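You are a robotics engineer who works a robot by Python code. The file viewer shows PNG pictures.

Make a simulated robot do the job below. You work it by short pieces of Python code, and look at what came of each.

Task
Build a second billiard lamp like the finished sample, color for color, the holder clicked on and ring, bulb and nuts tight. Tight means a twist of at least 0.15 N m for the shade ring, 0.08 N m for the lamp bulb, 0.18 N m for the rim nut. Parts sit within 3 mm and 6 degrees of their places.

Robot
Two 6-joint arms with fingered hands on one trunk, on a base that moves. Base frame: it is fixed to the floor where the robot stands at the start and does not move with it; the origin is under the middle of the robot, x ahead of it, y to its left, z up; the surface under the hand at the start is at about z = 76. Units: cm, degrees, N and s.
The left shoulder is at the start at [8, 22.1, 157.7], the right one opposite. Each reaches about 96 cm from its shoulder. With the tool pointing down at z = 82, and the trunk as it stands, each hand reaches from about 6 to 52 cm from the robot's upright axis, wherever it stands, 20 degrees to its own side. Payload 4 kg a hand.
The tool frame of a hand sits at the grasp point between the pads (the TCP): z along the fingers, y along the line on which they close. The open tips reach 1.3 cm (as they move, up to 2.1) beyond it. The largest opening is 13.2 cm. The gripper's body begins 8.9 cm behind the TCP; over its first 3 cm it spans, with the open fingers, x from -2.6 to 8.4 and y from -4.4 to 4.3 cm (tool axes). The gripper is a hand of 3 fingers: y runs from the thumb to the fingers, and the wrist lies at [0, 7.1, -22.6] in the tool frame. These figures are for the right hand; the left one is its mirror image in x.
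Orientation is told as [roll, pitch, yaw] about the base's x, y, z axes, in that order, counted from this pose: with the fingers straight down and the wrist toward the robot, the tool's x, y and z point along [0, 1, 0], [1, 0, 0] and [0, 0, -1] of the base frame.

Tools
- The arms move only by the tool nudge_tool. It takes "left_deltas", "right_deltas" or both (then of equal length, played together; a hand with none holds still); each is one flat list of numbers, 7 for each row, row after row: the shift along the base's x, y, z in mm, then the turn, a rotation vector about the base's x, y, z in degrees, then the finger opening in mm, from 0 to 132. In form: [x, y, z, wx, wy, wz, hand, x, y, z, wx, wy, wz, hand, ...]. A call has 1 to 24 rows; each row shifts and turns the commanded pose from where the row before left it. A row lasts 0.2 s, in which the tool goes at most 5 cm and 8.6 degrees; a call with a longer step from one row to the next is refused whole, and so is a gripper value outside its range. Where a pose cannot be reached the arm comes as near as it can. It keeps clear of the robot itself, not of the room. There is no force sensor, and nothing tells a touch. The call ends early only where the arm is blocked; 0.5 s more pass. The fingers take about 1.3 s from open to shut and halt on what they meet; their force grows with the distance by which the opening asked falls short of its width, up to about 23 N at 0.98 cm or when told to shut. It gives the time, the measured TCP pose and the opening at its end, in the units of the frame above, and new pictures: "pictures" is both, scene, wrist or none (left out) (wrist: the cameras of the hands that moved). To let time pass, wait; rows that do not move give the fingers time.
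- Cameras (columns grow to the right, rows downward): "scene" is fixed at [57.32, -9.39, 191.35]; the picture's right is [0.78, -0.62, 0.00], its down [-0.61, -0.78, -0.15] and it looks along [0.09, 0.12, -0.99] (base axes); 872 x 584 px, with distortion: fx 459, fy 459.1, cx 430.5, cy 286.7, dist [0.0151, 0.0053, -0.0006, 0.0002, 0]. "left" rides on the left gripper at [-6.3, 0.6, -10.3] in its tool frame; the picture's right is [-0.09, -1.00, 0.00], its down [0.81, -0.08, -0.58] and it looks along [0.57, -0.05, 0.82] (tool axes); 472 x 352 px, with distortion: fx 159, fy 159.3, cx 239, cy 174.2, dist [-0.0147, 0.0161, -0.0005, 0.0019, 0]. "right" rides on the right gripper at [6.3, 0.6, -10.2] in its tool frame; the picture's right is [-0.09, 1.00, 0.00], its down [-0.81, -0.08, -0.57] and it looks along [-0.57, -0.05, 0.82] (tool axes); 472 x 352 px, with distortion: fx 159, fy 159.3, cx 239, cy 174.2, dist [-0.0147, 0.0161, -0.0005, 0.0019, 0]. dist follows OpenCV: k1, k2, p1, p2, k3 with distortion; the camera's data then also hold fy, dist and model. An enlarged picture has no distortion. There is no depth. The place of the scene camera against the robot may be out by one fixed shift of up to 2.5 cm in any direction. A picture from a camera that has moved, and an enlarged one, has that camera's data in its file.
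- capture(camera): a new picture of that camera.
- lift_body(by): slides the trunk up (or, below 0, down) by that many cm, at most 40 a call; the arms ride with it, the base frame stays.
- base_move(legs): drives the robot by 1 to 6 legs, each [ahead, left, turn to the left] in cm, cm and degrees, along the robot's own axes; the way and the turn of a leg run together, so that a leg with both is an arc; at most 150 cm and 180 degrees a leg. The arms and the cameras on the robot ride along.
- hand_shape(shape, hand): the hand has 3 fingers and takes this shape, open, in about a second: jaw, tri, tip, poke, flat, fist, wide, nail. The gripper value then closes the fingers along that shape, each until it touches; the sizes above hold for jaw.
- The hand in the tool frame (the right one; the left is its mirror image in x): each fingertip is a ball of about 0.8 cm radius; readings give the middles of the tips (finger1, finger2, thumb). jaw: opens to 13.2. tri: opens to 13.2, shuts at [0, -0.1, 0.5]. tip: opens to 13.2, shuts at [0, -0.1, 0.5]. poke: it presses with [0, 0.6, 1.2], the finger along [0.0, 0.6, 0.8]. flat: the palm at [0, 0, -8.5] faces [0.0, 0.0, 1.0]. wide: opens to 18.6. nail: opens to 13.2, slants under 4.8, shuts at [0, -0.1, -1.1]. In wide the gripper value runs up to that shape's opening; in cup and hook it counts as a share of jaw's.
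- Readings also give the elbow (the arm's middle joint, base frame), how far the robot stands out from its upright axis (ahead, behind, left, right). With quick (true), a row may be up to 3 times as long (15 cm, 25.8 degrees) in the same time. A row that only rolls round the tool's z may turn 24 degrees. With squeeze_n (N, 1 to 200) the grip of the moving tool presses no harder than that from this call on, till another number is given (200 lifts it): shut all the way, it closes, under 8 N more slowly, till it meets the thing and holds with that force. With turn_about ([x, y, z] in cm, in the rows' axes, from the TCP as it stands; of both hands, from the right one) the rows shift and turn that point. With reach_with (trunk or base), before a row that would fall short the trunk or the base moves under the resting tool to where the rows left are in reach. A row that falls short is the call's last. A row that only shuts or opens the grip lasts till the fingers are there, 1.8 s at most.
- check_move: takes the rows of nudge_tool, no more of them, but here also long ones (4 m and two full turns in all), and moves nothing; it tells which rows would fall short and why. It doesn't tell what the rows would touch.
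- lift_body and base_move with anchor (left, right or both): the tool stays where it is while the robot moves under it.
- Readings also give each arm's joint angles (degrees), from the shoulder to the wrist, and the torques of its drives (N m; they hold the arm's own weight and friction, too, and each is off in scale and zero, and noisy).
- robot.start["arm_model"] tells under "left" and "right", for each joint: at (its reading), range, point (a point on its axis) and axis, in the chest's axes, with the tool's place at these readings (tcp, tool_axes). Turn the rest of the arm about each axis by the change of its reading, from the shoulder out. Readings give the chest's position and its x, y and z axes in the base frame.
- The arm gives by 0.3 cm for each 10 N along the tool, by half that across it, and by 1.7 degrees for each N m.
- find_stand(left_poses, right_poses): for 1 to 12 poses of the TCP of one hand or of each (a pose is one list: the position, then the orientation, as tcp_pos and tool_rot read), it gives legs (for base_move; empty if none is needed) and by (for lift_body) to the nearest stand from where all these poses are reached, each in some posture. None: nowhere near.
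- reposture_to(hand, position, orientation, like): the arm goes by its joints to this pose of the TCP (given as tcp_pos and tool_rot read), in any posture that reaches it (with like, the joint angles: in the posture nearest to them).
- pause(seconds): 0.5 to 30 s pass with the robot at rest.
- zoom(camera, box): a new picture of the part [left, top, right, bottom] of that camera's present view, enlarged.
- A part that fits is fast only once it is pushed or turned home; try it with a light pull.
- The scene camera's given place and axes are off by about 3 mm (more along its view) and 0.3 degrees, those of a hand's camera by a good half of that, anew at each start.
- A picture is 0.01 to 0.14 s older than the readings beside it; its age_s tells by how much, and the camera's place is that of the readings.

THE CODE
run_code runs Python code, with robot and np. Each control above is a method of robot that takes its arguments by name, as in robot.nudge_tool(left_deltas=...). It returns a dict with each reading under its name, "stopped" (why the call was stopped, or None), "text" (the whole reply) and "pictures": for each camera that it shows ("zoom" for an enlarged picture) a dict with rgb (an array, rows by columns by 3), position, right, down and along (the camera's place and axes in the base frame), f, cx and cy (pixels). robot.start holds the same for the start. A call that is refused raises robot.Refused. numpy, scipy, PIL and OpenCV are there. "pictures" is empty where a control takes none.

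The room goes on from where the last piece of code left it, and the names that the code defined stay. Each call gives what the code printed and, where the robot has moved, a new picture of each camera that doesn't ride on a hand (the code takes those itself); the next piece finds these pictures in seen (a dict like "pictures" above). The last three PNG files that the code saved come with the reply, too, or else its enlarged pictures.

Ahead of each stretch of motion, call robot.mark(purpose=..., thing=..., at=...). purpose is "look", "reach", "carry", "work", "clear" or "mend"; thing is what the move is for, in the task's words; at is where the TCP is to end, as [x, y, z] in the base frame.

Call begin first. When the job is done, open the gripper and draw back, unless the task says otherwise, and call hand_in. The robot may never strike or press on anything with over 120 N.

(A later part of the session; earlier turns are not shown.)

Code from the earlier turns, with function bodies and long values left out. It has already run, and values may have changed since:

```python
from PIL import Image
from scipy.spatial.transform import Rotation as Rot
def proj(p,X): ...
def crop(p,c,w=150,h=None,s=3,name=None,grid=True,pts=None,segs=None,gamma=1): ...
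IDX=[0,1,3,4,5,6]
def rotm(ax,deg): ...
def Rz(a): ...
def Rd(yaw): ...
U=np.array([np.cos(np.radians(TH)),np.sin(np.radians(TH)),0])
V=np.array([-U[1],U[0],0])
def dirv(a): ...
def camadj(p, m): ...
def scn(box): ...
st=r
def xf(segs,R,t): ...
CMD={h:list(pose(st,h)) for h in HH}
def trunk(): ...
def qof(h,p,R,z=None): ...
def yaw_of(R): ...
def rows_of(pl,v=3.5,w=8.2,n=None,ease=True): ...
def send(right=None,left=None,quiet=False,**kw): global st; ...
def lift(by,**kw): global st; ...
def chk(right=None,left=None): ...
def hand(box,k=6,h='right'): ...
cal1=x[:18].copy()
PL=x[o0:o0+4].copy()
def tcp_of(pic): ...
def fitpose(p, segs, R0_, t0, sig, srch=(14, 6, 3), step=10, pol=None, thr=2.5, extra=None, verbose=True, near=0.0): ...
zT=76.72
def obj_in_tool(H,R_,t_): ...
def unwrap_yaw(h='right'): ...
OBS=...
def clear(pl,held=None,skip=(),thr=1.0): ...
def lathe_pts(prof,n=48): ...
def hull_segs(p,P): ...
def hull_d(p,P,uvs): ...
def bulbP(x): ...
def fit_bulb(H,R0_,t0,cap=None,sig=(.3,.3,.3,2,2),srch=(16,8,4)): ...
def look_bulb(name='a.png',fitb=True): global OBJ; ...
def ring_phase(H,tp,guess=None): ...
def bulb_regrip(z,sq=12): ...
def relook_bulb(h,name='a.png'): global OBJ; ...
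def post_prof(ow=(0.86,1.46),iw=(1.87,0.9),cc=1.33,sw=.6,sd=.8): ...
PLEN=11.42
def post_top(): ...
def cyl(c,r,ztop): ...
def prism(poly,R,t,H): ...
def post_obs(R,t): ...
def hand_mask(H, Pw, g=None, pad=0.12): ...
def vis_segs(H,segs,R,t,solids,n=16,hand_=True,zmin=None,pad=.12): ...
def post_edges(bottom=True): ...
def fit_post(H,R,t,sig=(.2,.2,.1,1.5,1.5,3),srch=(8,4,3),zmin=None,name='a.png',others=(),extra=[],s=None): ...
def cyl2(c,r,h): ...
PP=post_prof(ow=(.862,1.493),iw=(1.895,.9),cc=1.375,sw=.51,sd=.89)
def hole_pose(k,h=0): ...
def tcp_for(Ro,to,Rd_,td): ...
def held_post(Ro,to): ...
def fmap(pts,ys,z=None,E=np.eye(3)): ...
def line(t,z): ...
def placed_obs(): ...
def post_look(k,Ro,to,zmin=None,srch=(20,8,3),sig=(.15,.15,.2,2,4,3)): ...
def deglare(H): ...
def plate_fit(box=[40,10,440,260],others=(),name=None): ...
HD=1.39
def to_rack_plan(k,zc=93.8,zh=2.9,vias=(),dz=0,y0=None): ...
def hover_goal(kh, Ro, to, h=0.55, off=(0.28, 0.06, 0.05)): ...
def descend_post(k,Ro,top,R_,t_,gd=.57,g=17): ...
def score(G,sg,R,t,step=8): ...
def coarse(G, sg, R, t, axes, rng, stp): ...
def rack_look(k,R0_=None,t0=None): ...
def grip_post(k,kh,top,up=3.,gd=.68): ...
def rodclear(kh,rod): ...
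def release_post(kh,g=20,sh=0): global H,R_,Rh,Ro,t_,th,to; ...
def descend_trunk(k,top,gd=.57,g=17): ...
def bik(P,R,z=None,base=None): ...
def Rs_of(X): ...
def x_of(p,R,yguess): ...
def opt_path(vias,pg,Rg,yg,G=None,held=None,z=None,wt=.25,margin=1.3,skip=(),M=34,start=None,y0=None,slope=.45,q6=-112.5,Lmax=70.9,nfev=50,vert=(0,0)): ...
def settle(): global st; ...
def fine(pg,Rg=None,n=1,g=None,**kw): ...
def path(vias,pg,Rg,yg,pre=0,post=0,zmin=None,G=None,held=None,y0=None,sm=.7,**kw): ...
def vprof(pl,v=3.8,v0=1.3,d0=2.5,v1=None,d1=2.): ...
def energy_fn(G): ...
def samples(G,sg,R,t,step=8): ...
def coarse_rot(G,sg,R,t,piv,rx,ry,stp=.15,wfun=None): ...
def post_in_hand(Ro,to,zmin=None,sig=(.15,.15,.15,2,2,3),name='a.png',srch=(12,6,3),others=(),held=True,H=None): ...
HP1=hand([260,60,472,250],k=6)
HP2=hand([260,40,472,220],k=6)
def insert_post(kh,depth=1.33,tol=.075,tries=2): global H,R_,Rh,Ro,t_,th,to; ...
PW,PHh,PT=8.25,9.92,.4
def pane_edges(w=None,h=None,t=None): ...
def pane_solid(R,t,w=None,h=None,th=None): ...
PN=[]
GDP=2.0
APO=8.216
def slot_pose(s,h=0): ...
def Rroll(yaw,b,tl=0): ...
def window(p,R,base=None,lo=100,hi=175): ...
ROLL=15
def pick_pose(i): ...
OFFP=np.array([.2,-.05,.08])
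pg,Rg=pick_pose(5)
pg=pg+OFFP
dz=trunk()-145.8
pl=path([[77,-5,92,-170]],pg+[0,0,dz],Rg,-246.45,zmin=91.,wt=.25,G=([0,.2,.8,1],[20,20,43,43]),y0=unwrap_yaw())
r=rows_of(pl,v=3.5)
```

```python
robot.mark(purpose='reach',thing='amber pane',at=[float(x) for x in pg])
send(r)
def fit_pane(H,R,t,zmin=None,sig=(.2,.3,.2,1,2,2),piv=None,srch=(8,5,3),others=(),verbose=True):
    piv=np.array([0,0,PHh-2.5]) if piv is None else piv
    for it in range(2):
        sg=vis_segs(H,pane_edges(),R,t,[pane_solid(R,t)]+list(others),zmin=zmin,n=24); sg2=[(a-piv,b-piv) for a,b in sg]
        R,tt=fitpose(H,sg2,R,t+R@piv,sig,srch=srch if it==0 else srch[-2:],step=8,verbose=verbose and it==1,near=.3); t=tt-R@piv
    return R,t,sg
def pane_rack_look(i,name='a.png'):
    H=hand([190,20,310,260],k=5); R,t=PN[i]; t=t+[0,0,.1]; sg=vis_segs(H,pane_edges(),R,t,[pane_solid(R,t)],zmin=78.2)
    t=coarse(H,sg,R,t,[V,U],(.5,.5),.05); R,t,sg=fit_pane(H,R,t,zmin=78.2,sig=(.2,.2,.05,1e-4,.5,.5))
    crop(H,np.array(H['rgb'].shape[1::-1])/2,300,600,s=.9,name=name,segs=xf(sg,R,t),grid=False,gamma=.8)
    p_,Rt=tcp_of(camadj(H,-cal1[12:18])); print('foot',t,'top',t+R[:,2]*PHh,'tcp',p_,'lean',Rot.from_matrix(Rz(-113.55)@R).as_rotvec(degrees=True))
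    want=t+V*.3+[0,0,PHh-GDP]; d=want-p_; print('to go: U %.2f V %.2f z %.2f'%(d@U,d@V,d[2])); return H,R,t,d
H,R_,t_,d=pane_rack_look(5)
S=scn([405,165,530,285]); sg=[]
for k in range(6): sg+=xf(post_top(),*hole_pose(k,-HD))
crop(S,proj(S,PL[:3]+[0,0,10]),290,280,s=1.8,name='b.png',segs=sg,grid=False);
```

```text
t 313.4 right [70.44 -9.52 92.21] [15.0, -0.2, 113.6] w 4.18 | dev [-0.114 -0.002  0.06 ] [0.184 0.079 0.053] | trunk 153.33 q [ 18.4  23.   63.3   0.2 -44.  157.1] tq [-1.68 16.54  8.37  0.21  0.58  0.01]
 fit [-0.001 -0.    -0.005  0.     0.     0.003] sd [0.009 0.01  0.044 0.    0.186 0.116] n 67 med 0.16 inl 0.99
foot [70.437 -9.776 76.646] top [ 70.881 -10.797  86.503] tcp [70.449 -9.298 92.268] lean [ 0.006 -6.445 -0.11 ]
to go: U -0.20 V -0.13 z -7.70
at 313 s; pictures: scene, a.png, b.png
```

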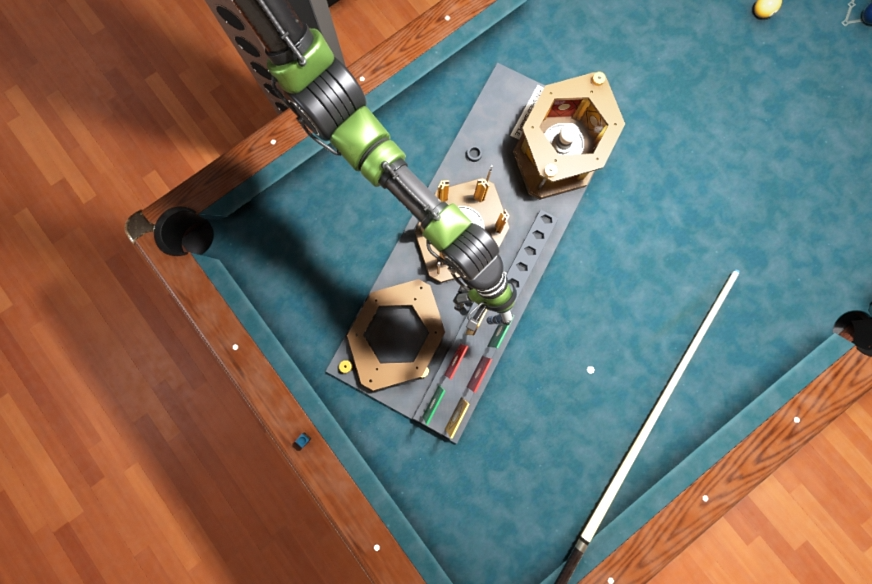

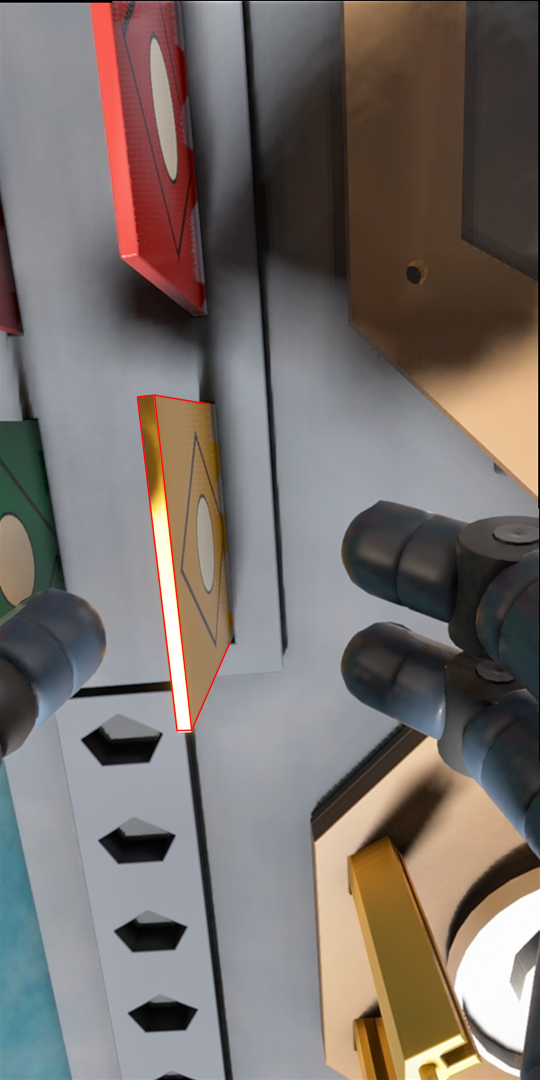

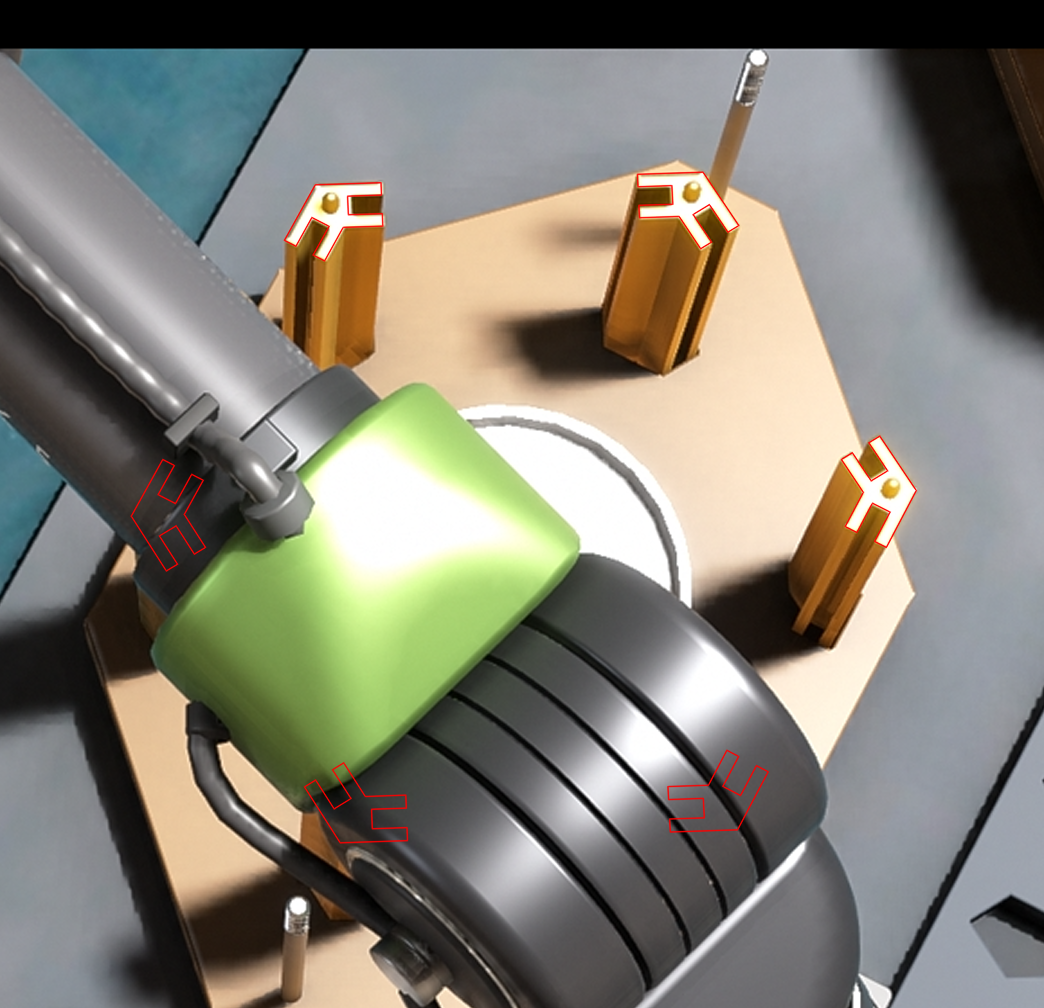

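```python
PT_={k:hole_pose(k,-HD) for k in range(6)}
def scene_posts(ks,name=None):
    S=scn([405,165,530,285]); sg=[]
    for k in ks:
        R0_,t0=hole_pose(k,-HD); top=np.array([0,0,PLEN]); tp=[(a-top,b-top) for a,b in post_top()]
        t1=coarse(S,tp,R0_,t0+top,np.eye(3)[:2],(.6,.6),.03)
        R,t=fitpose(S,tp,R0_,t1,[.3,.3,1e-4,1e-4,1e-4,4],srch=(4,3,2),step=3,verbose=False); PT_[k]=(R,t-top); sg+=xf(tp,R,t)
        print(k,'top off (radial,tangential)',(R0_.T@(t-top-t0))[:2],'yaw %.1f'%Rot.from_matrix(R0_.T@R).as_rotvec(degrees=True)[2])
    if name: crop(S,proj(S,PL[:3]+[0,0,10]),290,280,s=1.6,name=name,segs=sg,grid=False)
scene_posts([0,1,5])
lift(-7.6)
H,R_,t_,d=pane_rack_look(5)
send([[0,0,0,0,0,0,32],[0,0,0,0,0,0,22],[0,0,0,0,0,0,13],[0,0,0,0,0,0,0]],squeeze_n=10); settle(); print(st['right_width'],st['right_fingertips'])
H=hand([190,40,310,260],k=6); Image.fromarray(H['rgb']).save('b.png')
```

```text
0 top off (radial,tangential) [-0.048 -0.036] yaw -0.2
1 top off (radial,tangential) [-0.049 -0.035] yaw 0.1
5 top off (radial,tangential) [-0.01  -0.006] yaw 0.2
t 314.8 right [70.51 -9.4  84.58] [15.1, -0.2, 113.8] w 4.18 | dev [-0.044  0.118  0.03 ] [0.144 0.171 0.253] | trunk 145.88 q [ 18.4  23.   63.1   0.2 -43.8 157. ] tq [-0.96 17.62  7.84  0.37  0.56 -0.04]
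 fit [-0.001  0.    -0.006  0.    -0.013  0.009] sd [0.007 0.005 0.031 0.    0.123 0.09 ] n 86 med 0.33 inl 0.95
foot [70.512 -9.79  76.829] top [ 70.969 -10.838  86.683] tcp [70.541 -9.372 84.866] lean [-0.001 -6.619  0.013]
to go: U -0.19 V -0.07 z -0.12
t 318.4 right [70.47 -9.39 84.53] [15.1, -0.2, 113.8] w 0.0 | dev [-0.084  0.128 -0.02 ] [0.144 0.171 0.253] | trunk 145.92 q [ 18.4  23.1  62.7   0.2 -43.6 157. ] tq [-1.13 17.33  7.81  0.23  0.57  0.09]
0.0 [[1.23, 0.76, 0.47], [-1.18, 0.87, 0.45], [0.0, -0.79, 0.42]]
at 319 s; pictures: scene, a.png, b.png
```

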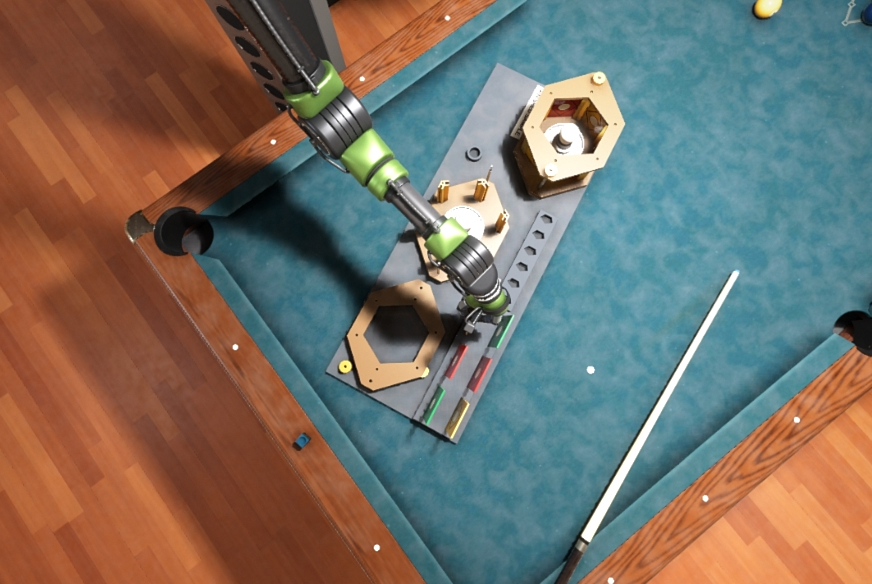

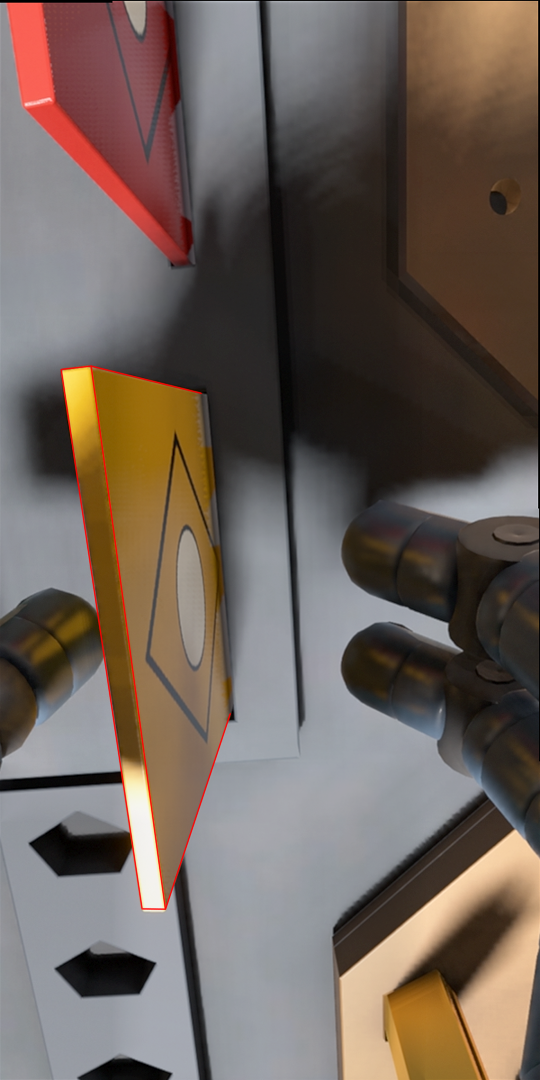

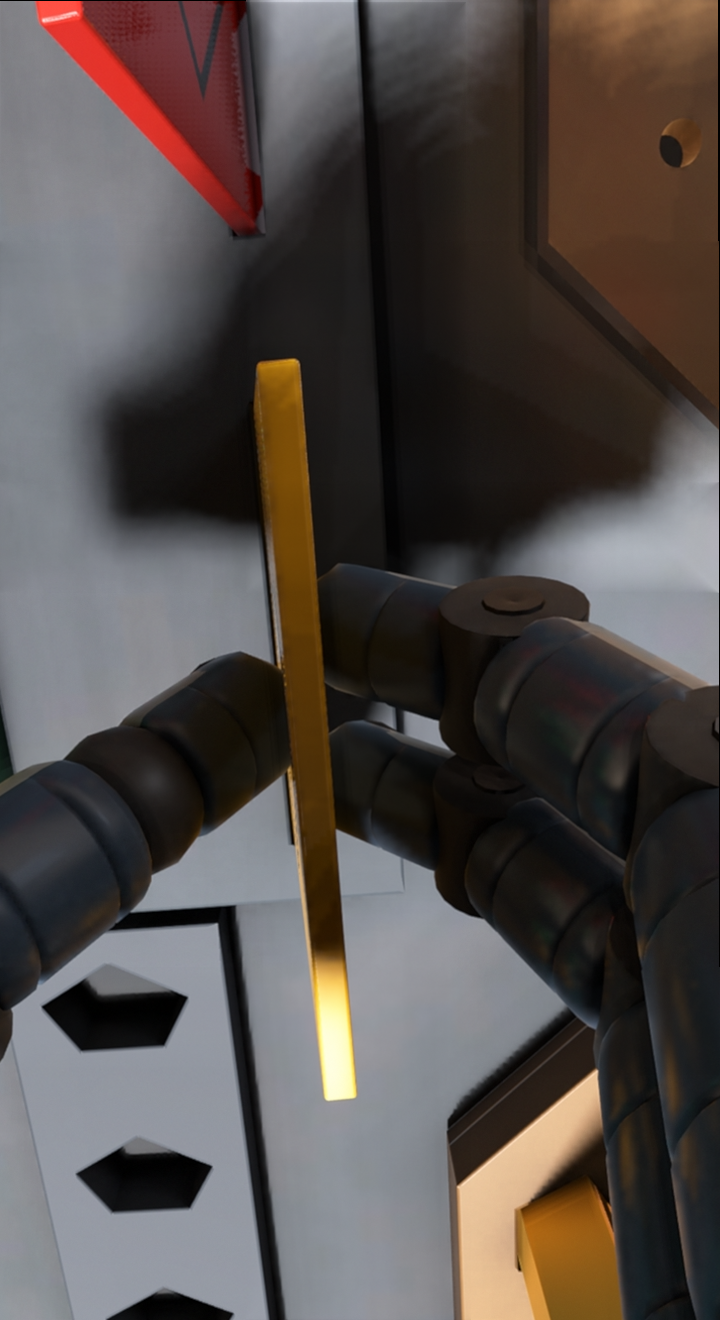

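```python
del OBS['pn5']
sp=slot_pose(5)[1]; robot.mark(purpose='carry',thing='amber pane',at=[float(sp[0]),float(sp[1]),86.8])
lift(12.6); print(st['right_width'],st['right_fingertips'])
H=hand([205,85,285,235],k=6); crop(H,np.array(H['rgb'].shape[1::-1])/2,200,450,s=1.4,name='a.png',gamma=.7);
```

```text
t 321.1 right [70.48 -9.56 97.06] [15.1, -0.2, 113.8] w 0.0 | dev [-0.074 -0.042 -0.09 ] [0.144 0.171 0.253] | trunk 158.45 q [ 18.4  23.3  62.5   0.1 -43.5 157.1] tq [-1.5  16.45  8.43  0.25  0.44  0.03]
0.0 [[1.19, 0.92, 0.51], [-1.18, 0.87, 0.45], [0.0, -0.79, 0.42]]
at 321 s; pictures: scene, a.png
```

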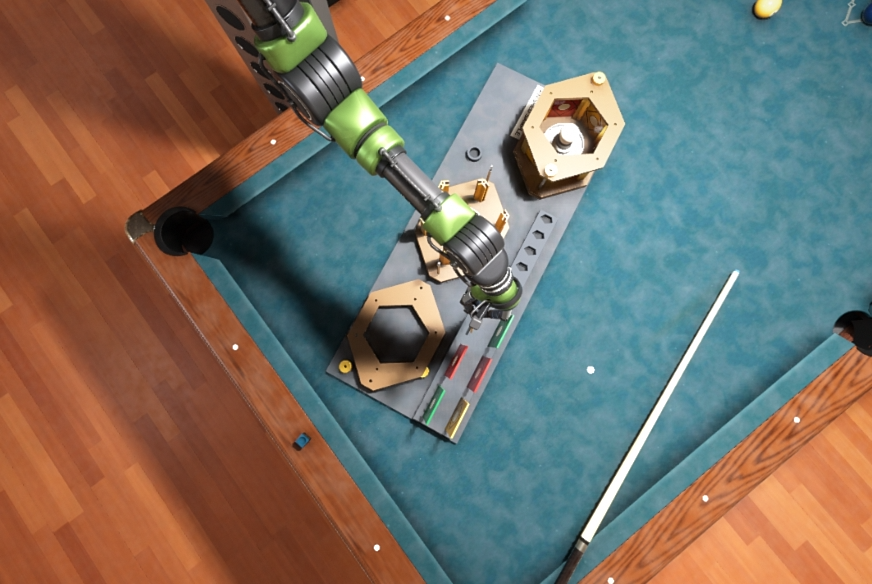

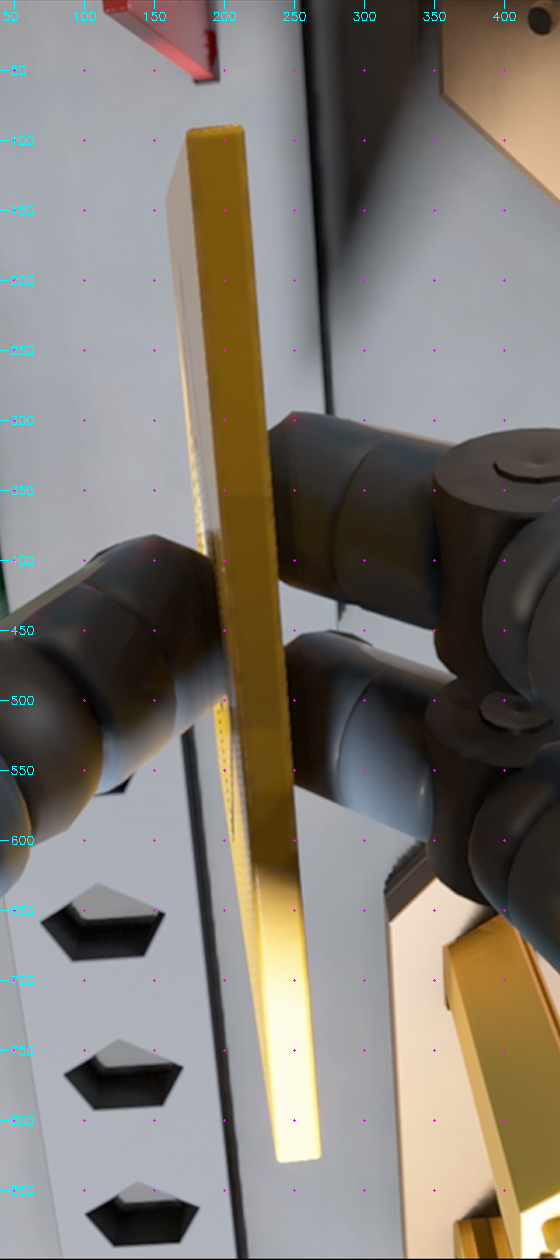

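```python
PIV=np.array([0,0,PHh-2.5])
def pane_in_hand(Ro,to,rng=4,name='a.png',others=(),H=None,extra=[]):
    H=H or hand([205,85,285,240],k=6); p_,Rt=tcp_of(camadj(H,-cal1[12:18])); R,t=Rt@Ro,p_+Rt@to; E=energy_fn(H)
    top=[e for e in pane_edges() if e[0][2]>1 and e[1][2]>1]; tp=np.array([0,0,PHh])
    t=coarse(H,top,R,t,[R[:,0],R[:,1]],(.25,.4),.025)
    R,tt=fitpose(H,[(a-tp,b-tp) for a,b in top],R,t+R@tp,[.2,.3,.2,2,1e-4,1.5],srch=(8,5,3),step=6,verbose=False); t=tt-R@tp
    best=(-1,); sc=[]
    for b in np.arange(-rng,rng+1e-6,.1):
        R2=R@rotm((0,1,0),b); t2=t+R@tp-R2@tp; c=R2.T@(H['position']-t2); sx=np.sign(c[0])
        if abs(c[0])<PT/2+.03: continue
        sg=[(np.array([sx*PT/2,-PW/2,0]),np.array([sx*PT/2,PW/2,0]))]+[(np.array([sx*PT/2,y,0]),np.array([sx*PT/2,y,PHh*.6])) for y in(-PW/2,PW/2)]
        P,T_=samples(H,sg,R2,t2,4); Pw=P@R2.T+t2; ok=~hand_mask(H,Pw); s=np.median(E(Pw,T_)[ok]) if ok.sum()>8 else 0; sc.append((round(b,1),round(s,2)))
        if s>best[0] and abs(c[0])>PT/2+.06: best=(s,R2,t2)
    R,t=best[1:]; R,t,sg=fit_pane(H,R,t,sig=(.1,.1,.1,1,1,1),srch=(4,3,2),others=others)
    Ro,to=obj_in_tool(H,R,t); print('grip point in tool',to+Ro@PIV,'foot',to,'lean %.2f yaw %.2f roll %.2f'%(np.degrees(Ro[1,2]),np.degrees(Ro[1,1]),np.degrees(np.arctan2(-Ro[0,2],-Ro[2,2]))),'score %.2f'%best[0])
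    if name: crop(H,np.array(H['rgb'].shape[1::-1])/2,200,460,s=1.3,name=name,gamma=.7,grid=False,segs=xf(sg,R,t)+extra)
    return H,Ro,to,R,t
def pane_guess(lean=5.5):
    p,Rt=pick_pose(5); R=Rz(113.55)@rotm((0,1,0),lean); t=p+[0,0,-.45]-R@PIV; return Rt.T@R,Rt.T@(t-p)
H,Ro,to,R_,t_=pane_in_hand(*pane_guess())
```

```text
fit [-0.001  0.001  0.002  0.049  0.036  0.026] sd [0.003 0.02  0.035 0.688 0.051 0.053] n 103 med 0.42 inl 0.97
grip point in tool [-0.119  0.017  0.591] foot [-2.31  -0.608  7.652] lean 4.82 yaw 0.24 roll -17.24 score 2.95
at 321 s; pictures: a.png
```

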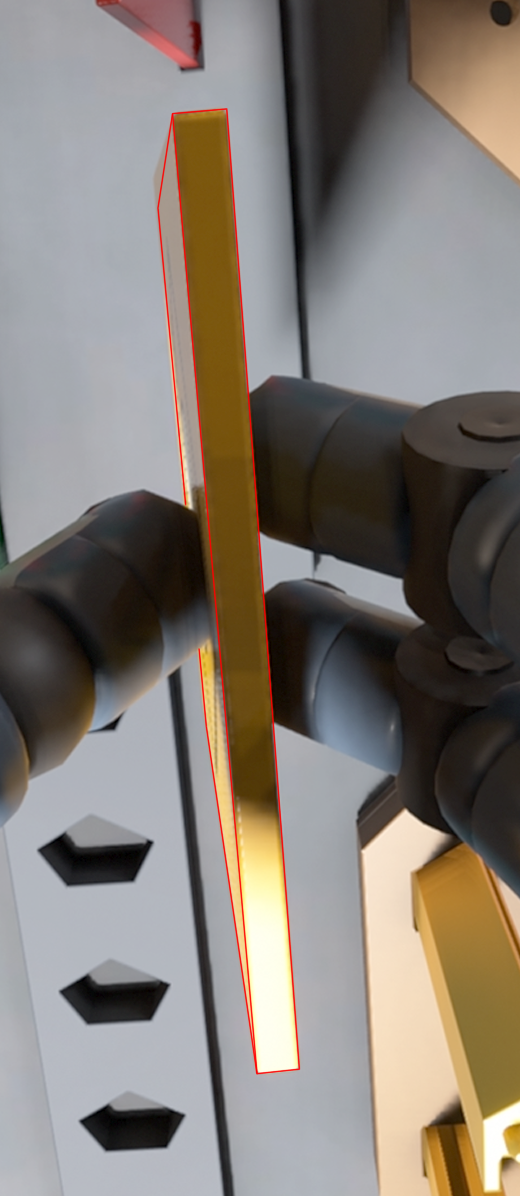

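```python
def pane_in_hand(Ro,to,rng=4,name='a.png',others=(),H=None,extra=[],fixz=True,zmin=None):
    H=H or hand([205,85,285,240],k=6); p_,Rt=tcp_of(camadj(H,-cal1[12:18])); R,t=Rt@Ro,p_+Rt@to; E=energy_fn(H)
    top=[e for e in pane_edges() if e[0][2]>1 and e[1][2]>1]; tp=np.array([0,0,PHh]); sz=1e-4 if fixz else .2
    t=coarse(H,top,R,t,[R[:,0]],(.25,),.0125)
    R,tt=fitpose(H,[(a-tp,b-tp) for a,b in top],R,t+R@tp,[.2,.3,sz,3,1e-4,1.5],srch=(20,10,5,3),step=4,verbose=False); t=tt-R@tp
    best=(-1,)
    for b in np.arange(-rng,rng+1e-6,.1):
        R2=R@rotm((0,1,0),b); t2=t+R@tp-R2@tp; c=R2.T@(H['position']-t2); sx=np.sign(c[0])
        if abs(c[0])<PT/2+.06: continue
        sg=[(np.array([sx*PT/2,-PW/2,0]),np.array([sx*PT/2,PW/2,0]))]+[(np.array([sx*PT/2,y,0]),np.array([sx*PT/2,y,PHh*.6])) for y in(-PW/2,PW/2)]
        P,T_=samples(H,sg,R2,t2,4); Pw=P@R2.T+t2; ok=~hand_mask(H,Pw); s=np.mean(E(Pw,T_)[ok]) if ok.sum()>8 else 0
        if s>best[0]: best=(s,R2,t2)
    R,t=best[1:]; R,t,sg=fit_pane(H,R,t,sig=(.1,.1,sz,1,1,1),srch=(4,3,2),others=others,zmin=zmin)
    Ro,to=obj_in_tool(H,R,t); print('grip point in tool',to+Ro@PIV,'foot',to,'lean %.2f yaw %.2f roll %.2f'%(np.degrees(Ro[1,2]),np.degrees(Ro[1,1]),np.degrees(np.arctan2(-Ro[0,2],-Ro[2,2]))),'score %.2f'%best[0])
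    if name: crop(H,np.array(H['rgb'].shape[1::-1])/2,200,460,s=1.3,name=name,gamma=.7,grid=False,segs=xf(sg,R,t)+extra)
    return H,Ro,to,R,t
def pane_guess(d,lean=5.):
    p,Rt=pick_pose(5); R=Rz(113.55)@rotm((0,1,0),lean); t=p+U*(d@U)+[0,0,d[2]+GDP-2.5+.04]-R@PIV; return Rt.T@R,Rt.T@(t-p)
Ro,to=pane_guess(d); print(to+Ro@PIV)
H,Ro,to,R_,t_=pane_in_hand(Ro,to)
crop(H,proj(H,t_+R_@[0,PW/2,0]),60,70,s=7,name='b.png',gamma=.7,segs=xf(pane_edges(),R_,t_),grid=False);
```

```text
[0.037 0.001 0.607]
 fit [-0.     0.     0.     0.005  0.     0.   ] sd [0.002 0.007 0.    0.232 0.04  0.045] n 103 med 0.35 inl 0.92
grip point in tool [-0.096  0.014  0.572] foot [-2.22  -0.621  7.653] lean 4.91 yaw 0.21 roll -16.69 score 2.68
at 321 s; pictures: a.png, b.png
```

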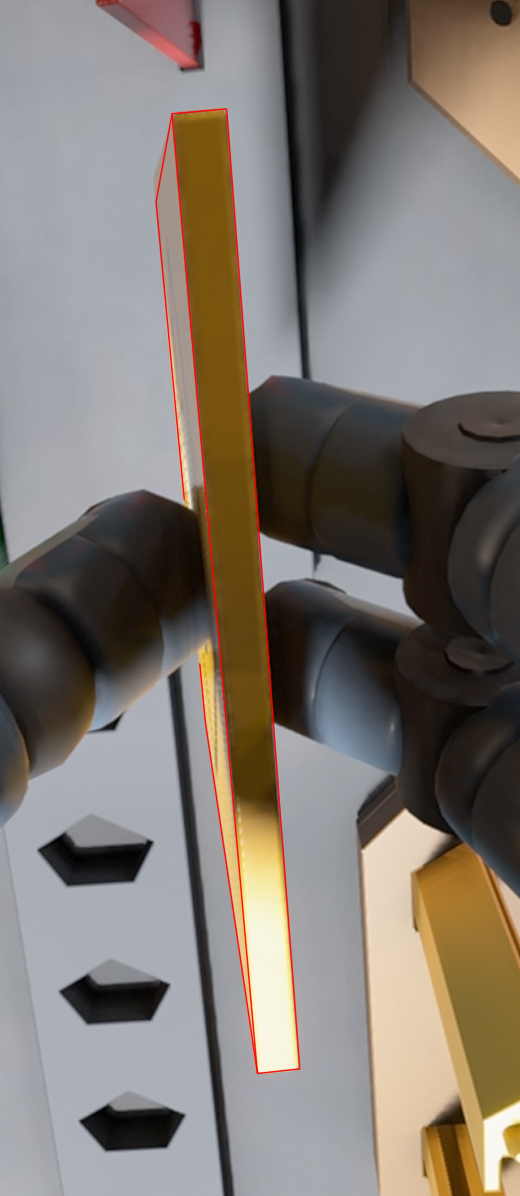

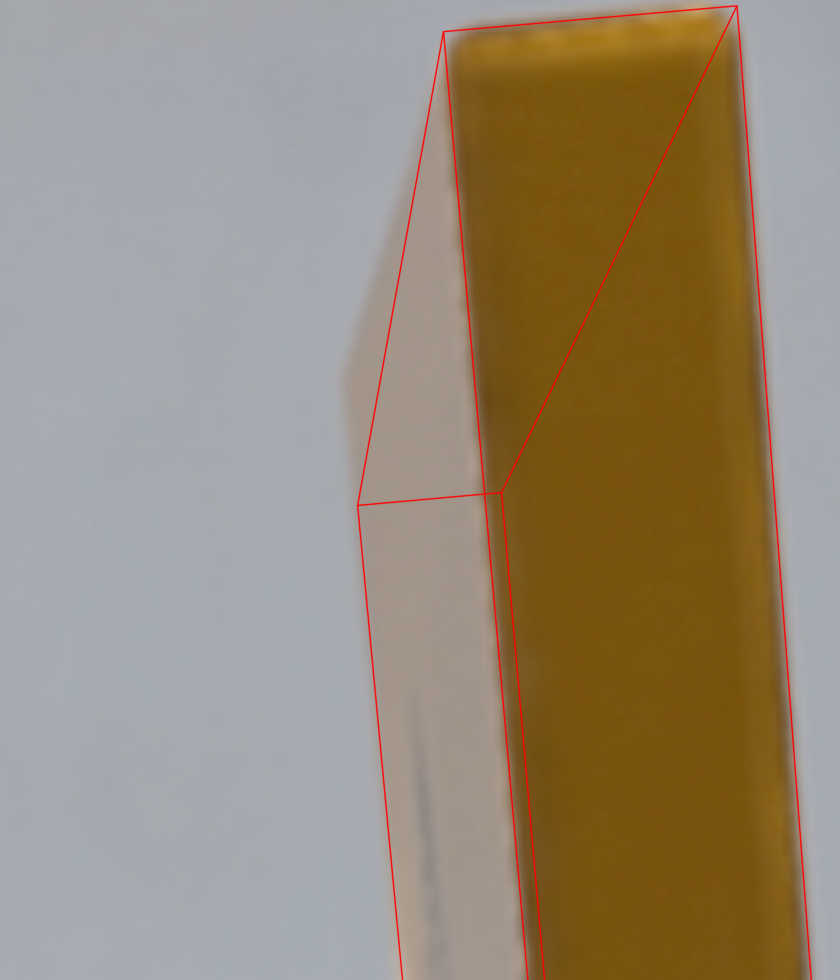

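```python
def fit_pane(H,R,t,zmin=None,sig=(.2,.3,.2,1,2,2),piv=None,srch=(8,5,3),others=(),verbose=True,thr=2.5,step=8):
    piv=PIV if piv is None else piv
    for it in range(2):
        sg=vis_segs(H,pane_edges(),R,t,[pane_solid(R,t)]+list(others),zmin=zmin,n=24); sg2=[(a-piv,b-piv) for a,b in sg]
        R,tt=fitpose(H,sg2,R,t+R@piv,sig,srch=srch if it==0 else srch[-2:],step=step,verbose=verbose and it==1,near=.3,thr=thr); t=tt-R@piv
    return R,t,sg
def side_score(H,E,R2,t2):
    c=R2.T@(H['position']-t2); sx=np.sign(c[0])
    if abs(c[0])<PT/2+.06: return 0
    sg=[(np.array([sx*PT/2,-PW/2,0]),np.array([sx*PT/2,PW/2,0]))]+[(np.array([sx*PT/2,y,0]),np.array([sx*PT/2,y,PHh*.7])) for y in(-PW/2,PW/2)]
    P,T_=samples(H,sg,R2,t2,2); Pw=P@R2.T+t2; ok=~hand_mask(H,Pw); return np.mean(E(Pw,T_)[ok]) if ok.sum()>8 else 0
def pane_in_hand(Ro,to,rng=4,name='a.png',others=(),H=None,extra=[],zmin=None,roll=None):
    H=H or hand([205,85,285,240],k=6); p_,Rt=tcp_of(camadj(H,-cal1[12:18])); R,t=Rt@Ro,p_+Rt@to; E=energy_fn(H)
    top=[e for e in pane_edges() if e[0][2]>1 and e[1][2]>1]; tp=np.array([0,0,PHh])
    t=coarse(H,top,R,t,[R[:,0]],(.25,),.0125)
    R,tt=fitpose(H,[(a-tp,b-tp) for a,b in top],R,t+R@tp,[.2,.3,.3,1e-4,1e-4,1.5],srch=(20,10,5,3),step=4,verbose=False); t=tt-R@tp
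    cand=[(side_score(H,E,R2:=R@rotm((0,1,0),b),t2:=t+R@tp-R2@tp),b,R2,t2) for b in np.arange(-rng,rng+1e-6,.1)]; best=max(cand,key=lambda c:c[0])
    R,t,sg=fit_pane(H,*best[2:],sig=(.1,.2,.2,1 if roll is None else roll,1,1),srch=(4,3,2),others=others,zmin=zmin,thr=1.2,step=3)
    Ro,to=obj_in_tool(H,R,t); print('grip point in tool',to+Ro@PIV,'foot',to,'lean %.2f yaw %.2f roll %.2f'%(np.degrees(Ro[1,2]),np.degrees(Ro[1,1]),np.degrees(np.arctan2(-Ro[0,2],-Ro[2,2]))),'score %.2f'%best[0])
    if name: crop(H,np.array(H['rgb'].shape[1::-1])/2,200,460,s=1.3,name=name,gamma=.7,grid=False,segs=xf(sg,R,t)+extra)
    return H,Ro,to,R,t
Ro,to=pane_guess(d); H,Ro,to,R_,t_=pane_in_hand(Ro,to)
crop(H,proj(H,t_+R_@[0,PW/2,0]),60,70,s=5,name='b.png',gamma=.7,segs=xf(pane_edges(),R_,t_),grid=False);
```

```text
fit [-0.    -0.    -0.    -0.007  0.004  0.003] sd [0.002 0.006 0.012 0.17  0.03  0.039] n 137 med 0.29 inl 0.96
grip point in tool [-0.012  0.017  0.485] foot [-1.901 -0.619  7.632] lean 4.91 yaw 0.33 roll -14.80 score 2.86
at 321 s; pictures: a.png, b.png
```

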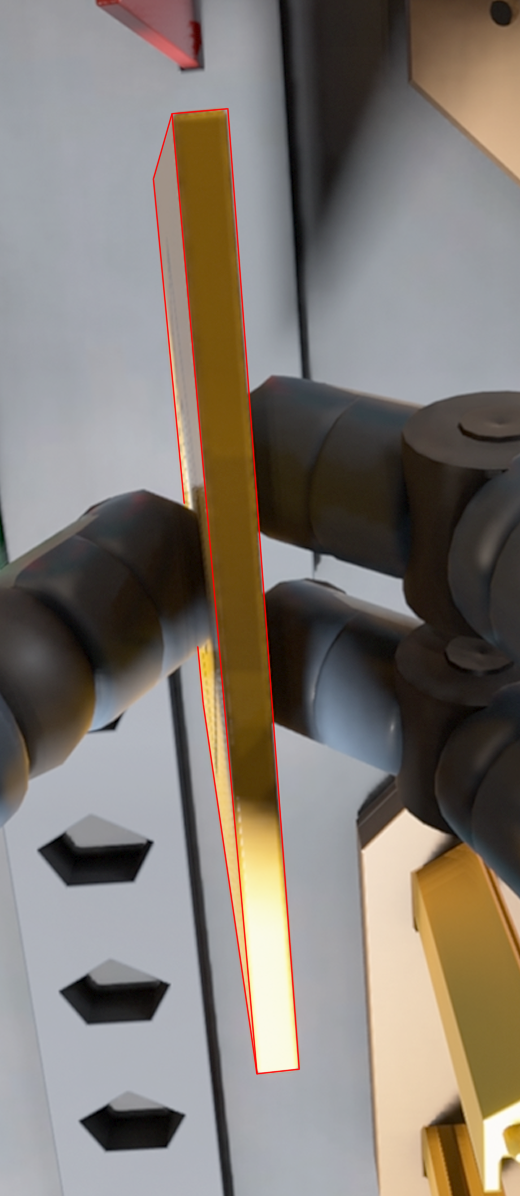

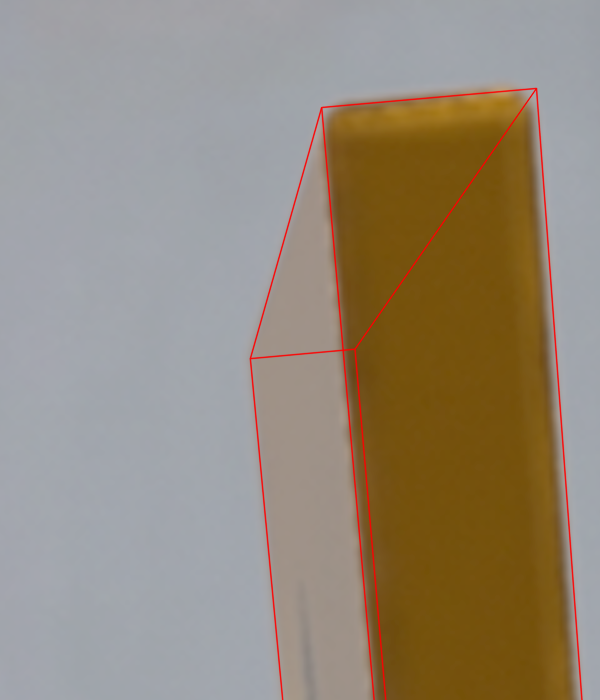

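```python
ZTOP=PL[2]-HD+PLEN
def held_pane(Ro,to): return np.array([[*(to+Ro@[0,y,z]),.3] for y,z in[(y,.25) for y in np.linspace(-3.85,3.85,11)]+[(y,z) for y in(-3.85,0,3.85) for z in(1.5,3,5,7,9.6)]])
def slot_between(A,B):
    # A, B: poses (R,t foot) of the posts k and k+1; gives the slot's frame at the top (x outward)
    sc=(PP[3]+PP[4])/2; sm=(PP[2]+PP[5])/2; m=sc*.6+sm*.4
    a=A[1]+A[0]@np.r_[m,PLEN]; b=B[1]+B[0]@np.r_[m*[1,-1],PLEN]; y=(b-a)*[1,1,0]; L=np.linalg.norm(y); y/=L
    return np.c_[np.cross(y,[0,0,1]),y,[0,0,1]],(a+b)/2,L-2*.4*.89*-1
print(slot_between(PT_[5],PT_[0]),slot_pose(5))
FL=[1,0,1,0,1,1]; FL={0:180,1:0,2:0,3:0,4:180,5:180}; YS={0:-126.45,1:-246.45,2:-186.45,3:-126.45,4:-246.45,5:-186.45}
def pane_hover(s,Ro,to,h=.45,off=(.15,-.03,.05)):
    R,t,_=slot_between(PT_[s],PT_[(s+1)%6]); pg,Rg=tcp_for(Ro,to,R@Rz(FL[s]),t+[0,0,h]); return pg+off,Rg
pg,Rg=pane_hover(5,Ro,to); print(pg,bik(pg[None],Rg[None]))
pl=path([[80,-1,99,-215]],pg,Rg,YS[5],post=1.,held=held_pane(Ro,to),wt=1.,margin=1.,y0=-246.45)
print(pl['X'][::25].round(1)); r=rows_of(pl,v=vprof(pl,2.5,2.5,v1=1.)); print(len(r)); chk(r)
```

```text
(array([[ 0.994,  0.111,  0.   ],
       [-0.111,  0.994,  0.   ],
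       [ 0.   , -0.   ,  1.   ]]), array([90.397,  8.51 , 88.934]), np.float64(8.452079711752656)) (array([[ 0.994,  0.112,  0.   ],
       [-0.112,  0.994,  0.   ],
       [ 0.   ,  0.   ,  1.   ]]), array([90.416,  8.535, 78.904]))
Traceback (most recent call last):
  File "code164", line 12, in <module>
    pg,Rg=pane_hover(5,Ro,to); print(pg,bik(pg[None],Rg[None]))
                                        ~~~^^^^^^^^^^^^^^^^^^^
  File "code135", line 9, in bik
    Rf=Rot.from_euler('ZY',np.c_[az,-np.radians(ef)]).as_matrix(); Rr=Rf.transpose(0,2,1)@R; a=Rr@FL
                                                                                               ~~^~~
ValueError: matmul: Input operand 1 does not have enough dimensions (has 0, gufunc core with signature (n?,k),(k,m?)->(n?,m?) requires 1)
at 321 s; pictures: none, as the robot has not moved
```

```python
FLIP=FL; FL=np.array([0,-np.sin(np.radians(40)),np.cos(np.radians(40))])
print(qof('right',*CMD['right'])[IDX],np.array(st['right_joint angles'])[IDX])
def pane_hover(s,Ro,to,h=.45,off=(.15,-.03,.05)):
    R,t,_=slot_between(PT_[s],PT_[(s+1)%6]); pg,Rg=tcp_for(Ro,to,R@Rz(FLIP[s]),t+[0,0,h]); return pg+off,Rg
pg,Rg=pane_hover(5,Ro,to); print(pg,bik(pg[None],Rg[None]))
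pl=path([[80,-1,99,-215]],pg,Rg,YS[5],post=1.,held=held_pane(Ro,to),wt=1.,margin=1.,y0=-246.45)
print(pl['X'][::25].round(1)); r=rows_of(pl,v=vprof(pl,2.5,2.5,v1=1.)); print(len(r)); chk(r)
```

```text
[ 18.001  23.016  62.828  -0.039 -43.486 157.569] [ 18.4  23.3  62.5   0.1 -43.5 157.1]
[90.617  8.585 97.323] (array([[ -3.007,   3.944,  90.013,  24.31 , -64.684, 112.875]]), array([56.112]))
right out of reach 0 tilt 0 qmin [ -3.   4.  63.  -0. -66. 114.] qmax [ 18.  23.  92.  24. -43. 158.] jump 0.3
clear {'post0': (1.17, 0.99, 'held'), 'post5': (0.98, 0.99, 'held'), 'post4': (0.99, 0.38, 'held')}
right out of reach 0 tilt 0 qmin [ -3.   4.  63.  -0. -66. 113.] qmax [ 18.  23.  92.  24. -43. 158.] jump 0.2
clear {'post0': (0.51, 0.99, 'held'), 'post5': (0.4, 0.99, 'held'), 'post4': (1.0, 0.36, 'held')}
[[  70.6   -9.5   97.1 -246.4   -6.    13.8    0. ]
 [  72.3   -8.    97.5 -241.2   -6.7   13.1    0. ]
 [  74.    -6.4   97.8 -235.9   -7.4   12.5    0. ]
 [  75.7   -4.9   98.1 -230.6   -8.1   11.8    0. ]
 [  77.4   -3.3   98.3 -225.4   -8.8   11.2    0. ]
 [  79.1   -1.7   98.5 -220.1   -9.5   10.5    0. ]
 [  80.8   -0.2   98.6 -214.9  -10.3    9.9    0. ]
 [  82.6    1.4   98.6 -209.6  -11.     9.3    0. ]
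 [  84.3    3.    98.6 -204.4  -11.7    8.6    0. ]
 [  86.     4.6   98.6 -199.2  -12.4    8.     0. ]
 [  87.8    6.1   98.6 -193.9  -13.1    7.4    0. ]
 [  89.5    7.7   98.5 -188.7  -13.8    6.8    0. ]]
14
every row is in reach
at 321 s; pictures: scene
```

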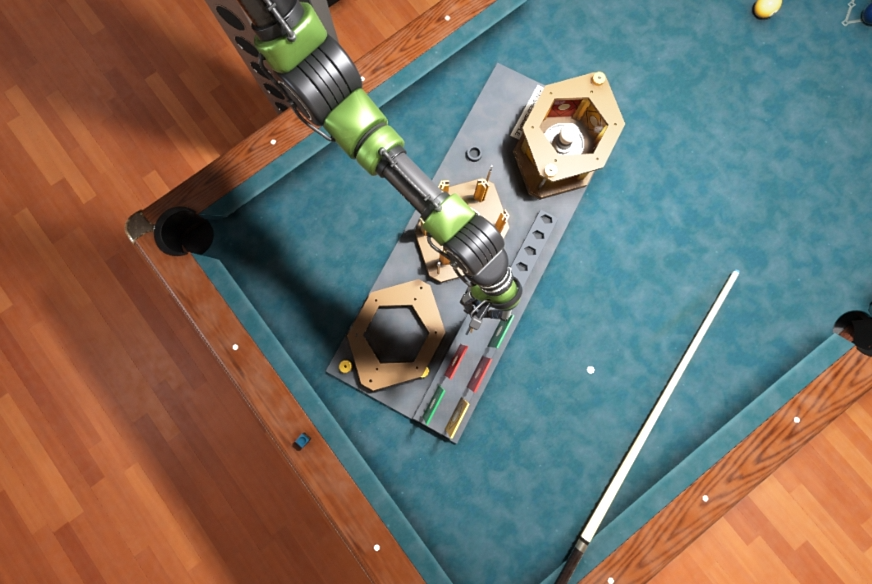

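```python
send(r); settle()
H,Ro,to,R_,t_=pane_in_hand(Ro,to,name=None)
sg=xf(pane_edges(),R_,t_)
for k in(5,0): sg+=xf(post_top(),*PT_[k])
crop(H,np.array(H['rgb'].shape[1::-1])/2,230,460,s=1.3,name='a.png',gamma=.7,grid=False)
crop(H,np.array(H['rgb'].shape[1::-1])/2,230,460,s=1.3,name='b.png',gamma=.7,grid=False,segs=sg);
```

```text
t 324.8 right [90.52  8.62 97.39] [14.7, -4.9, 173.7] w 0.0 | dev [-0.097  0.035  0.067] [ 0.093 -0.032 -0.275] | trunk 158.45 q [ -2.6   4.   90.   24.6 -64.8 112.9] tq [-1.19 11.3   8.28  0.58  0.36  0.01]
 fit [-0.    -0.    -0.    -0.004  0.001 -0.   ] sd [0.002 0.006 0.011 0.168 0.025 0.038] n 133 med 0.21 inl 0.98
grip point in tool [-0.017  0.016  0.51 ] foot [-1.924 -0.637  7.65 ] lean 5.05 yaw 0.26 roll -14.96 score 2.85
at 325 s; pictures: scene, a.png, b.png
```

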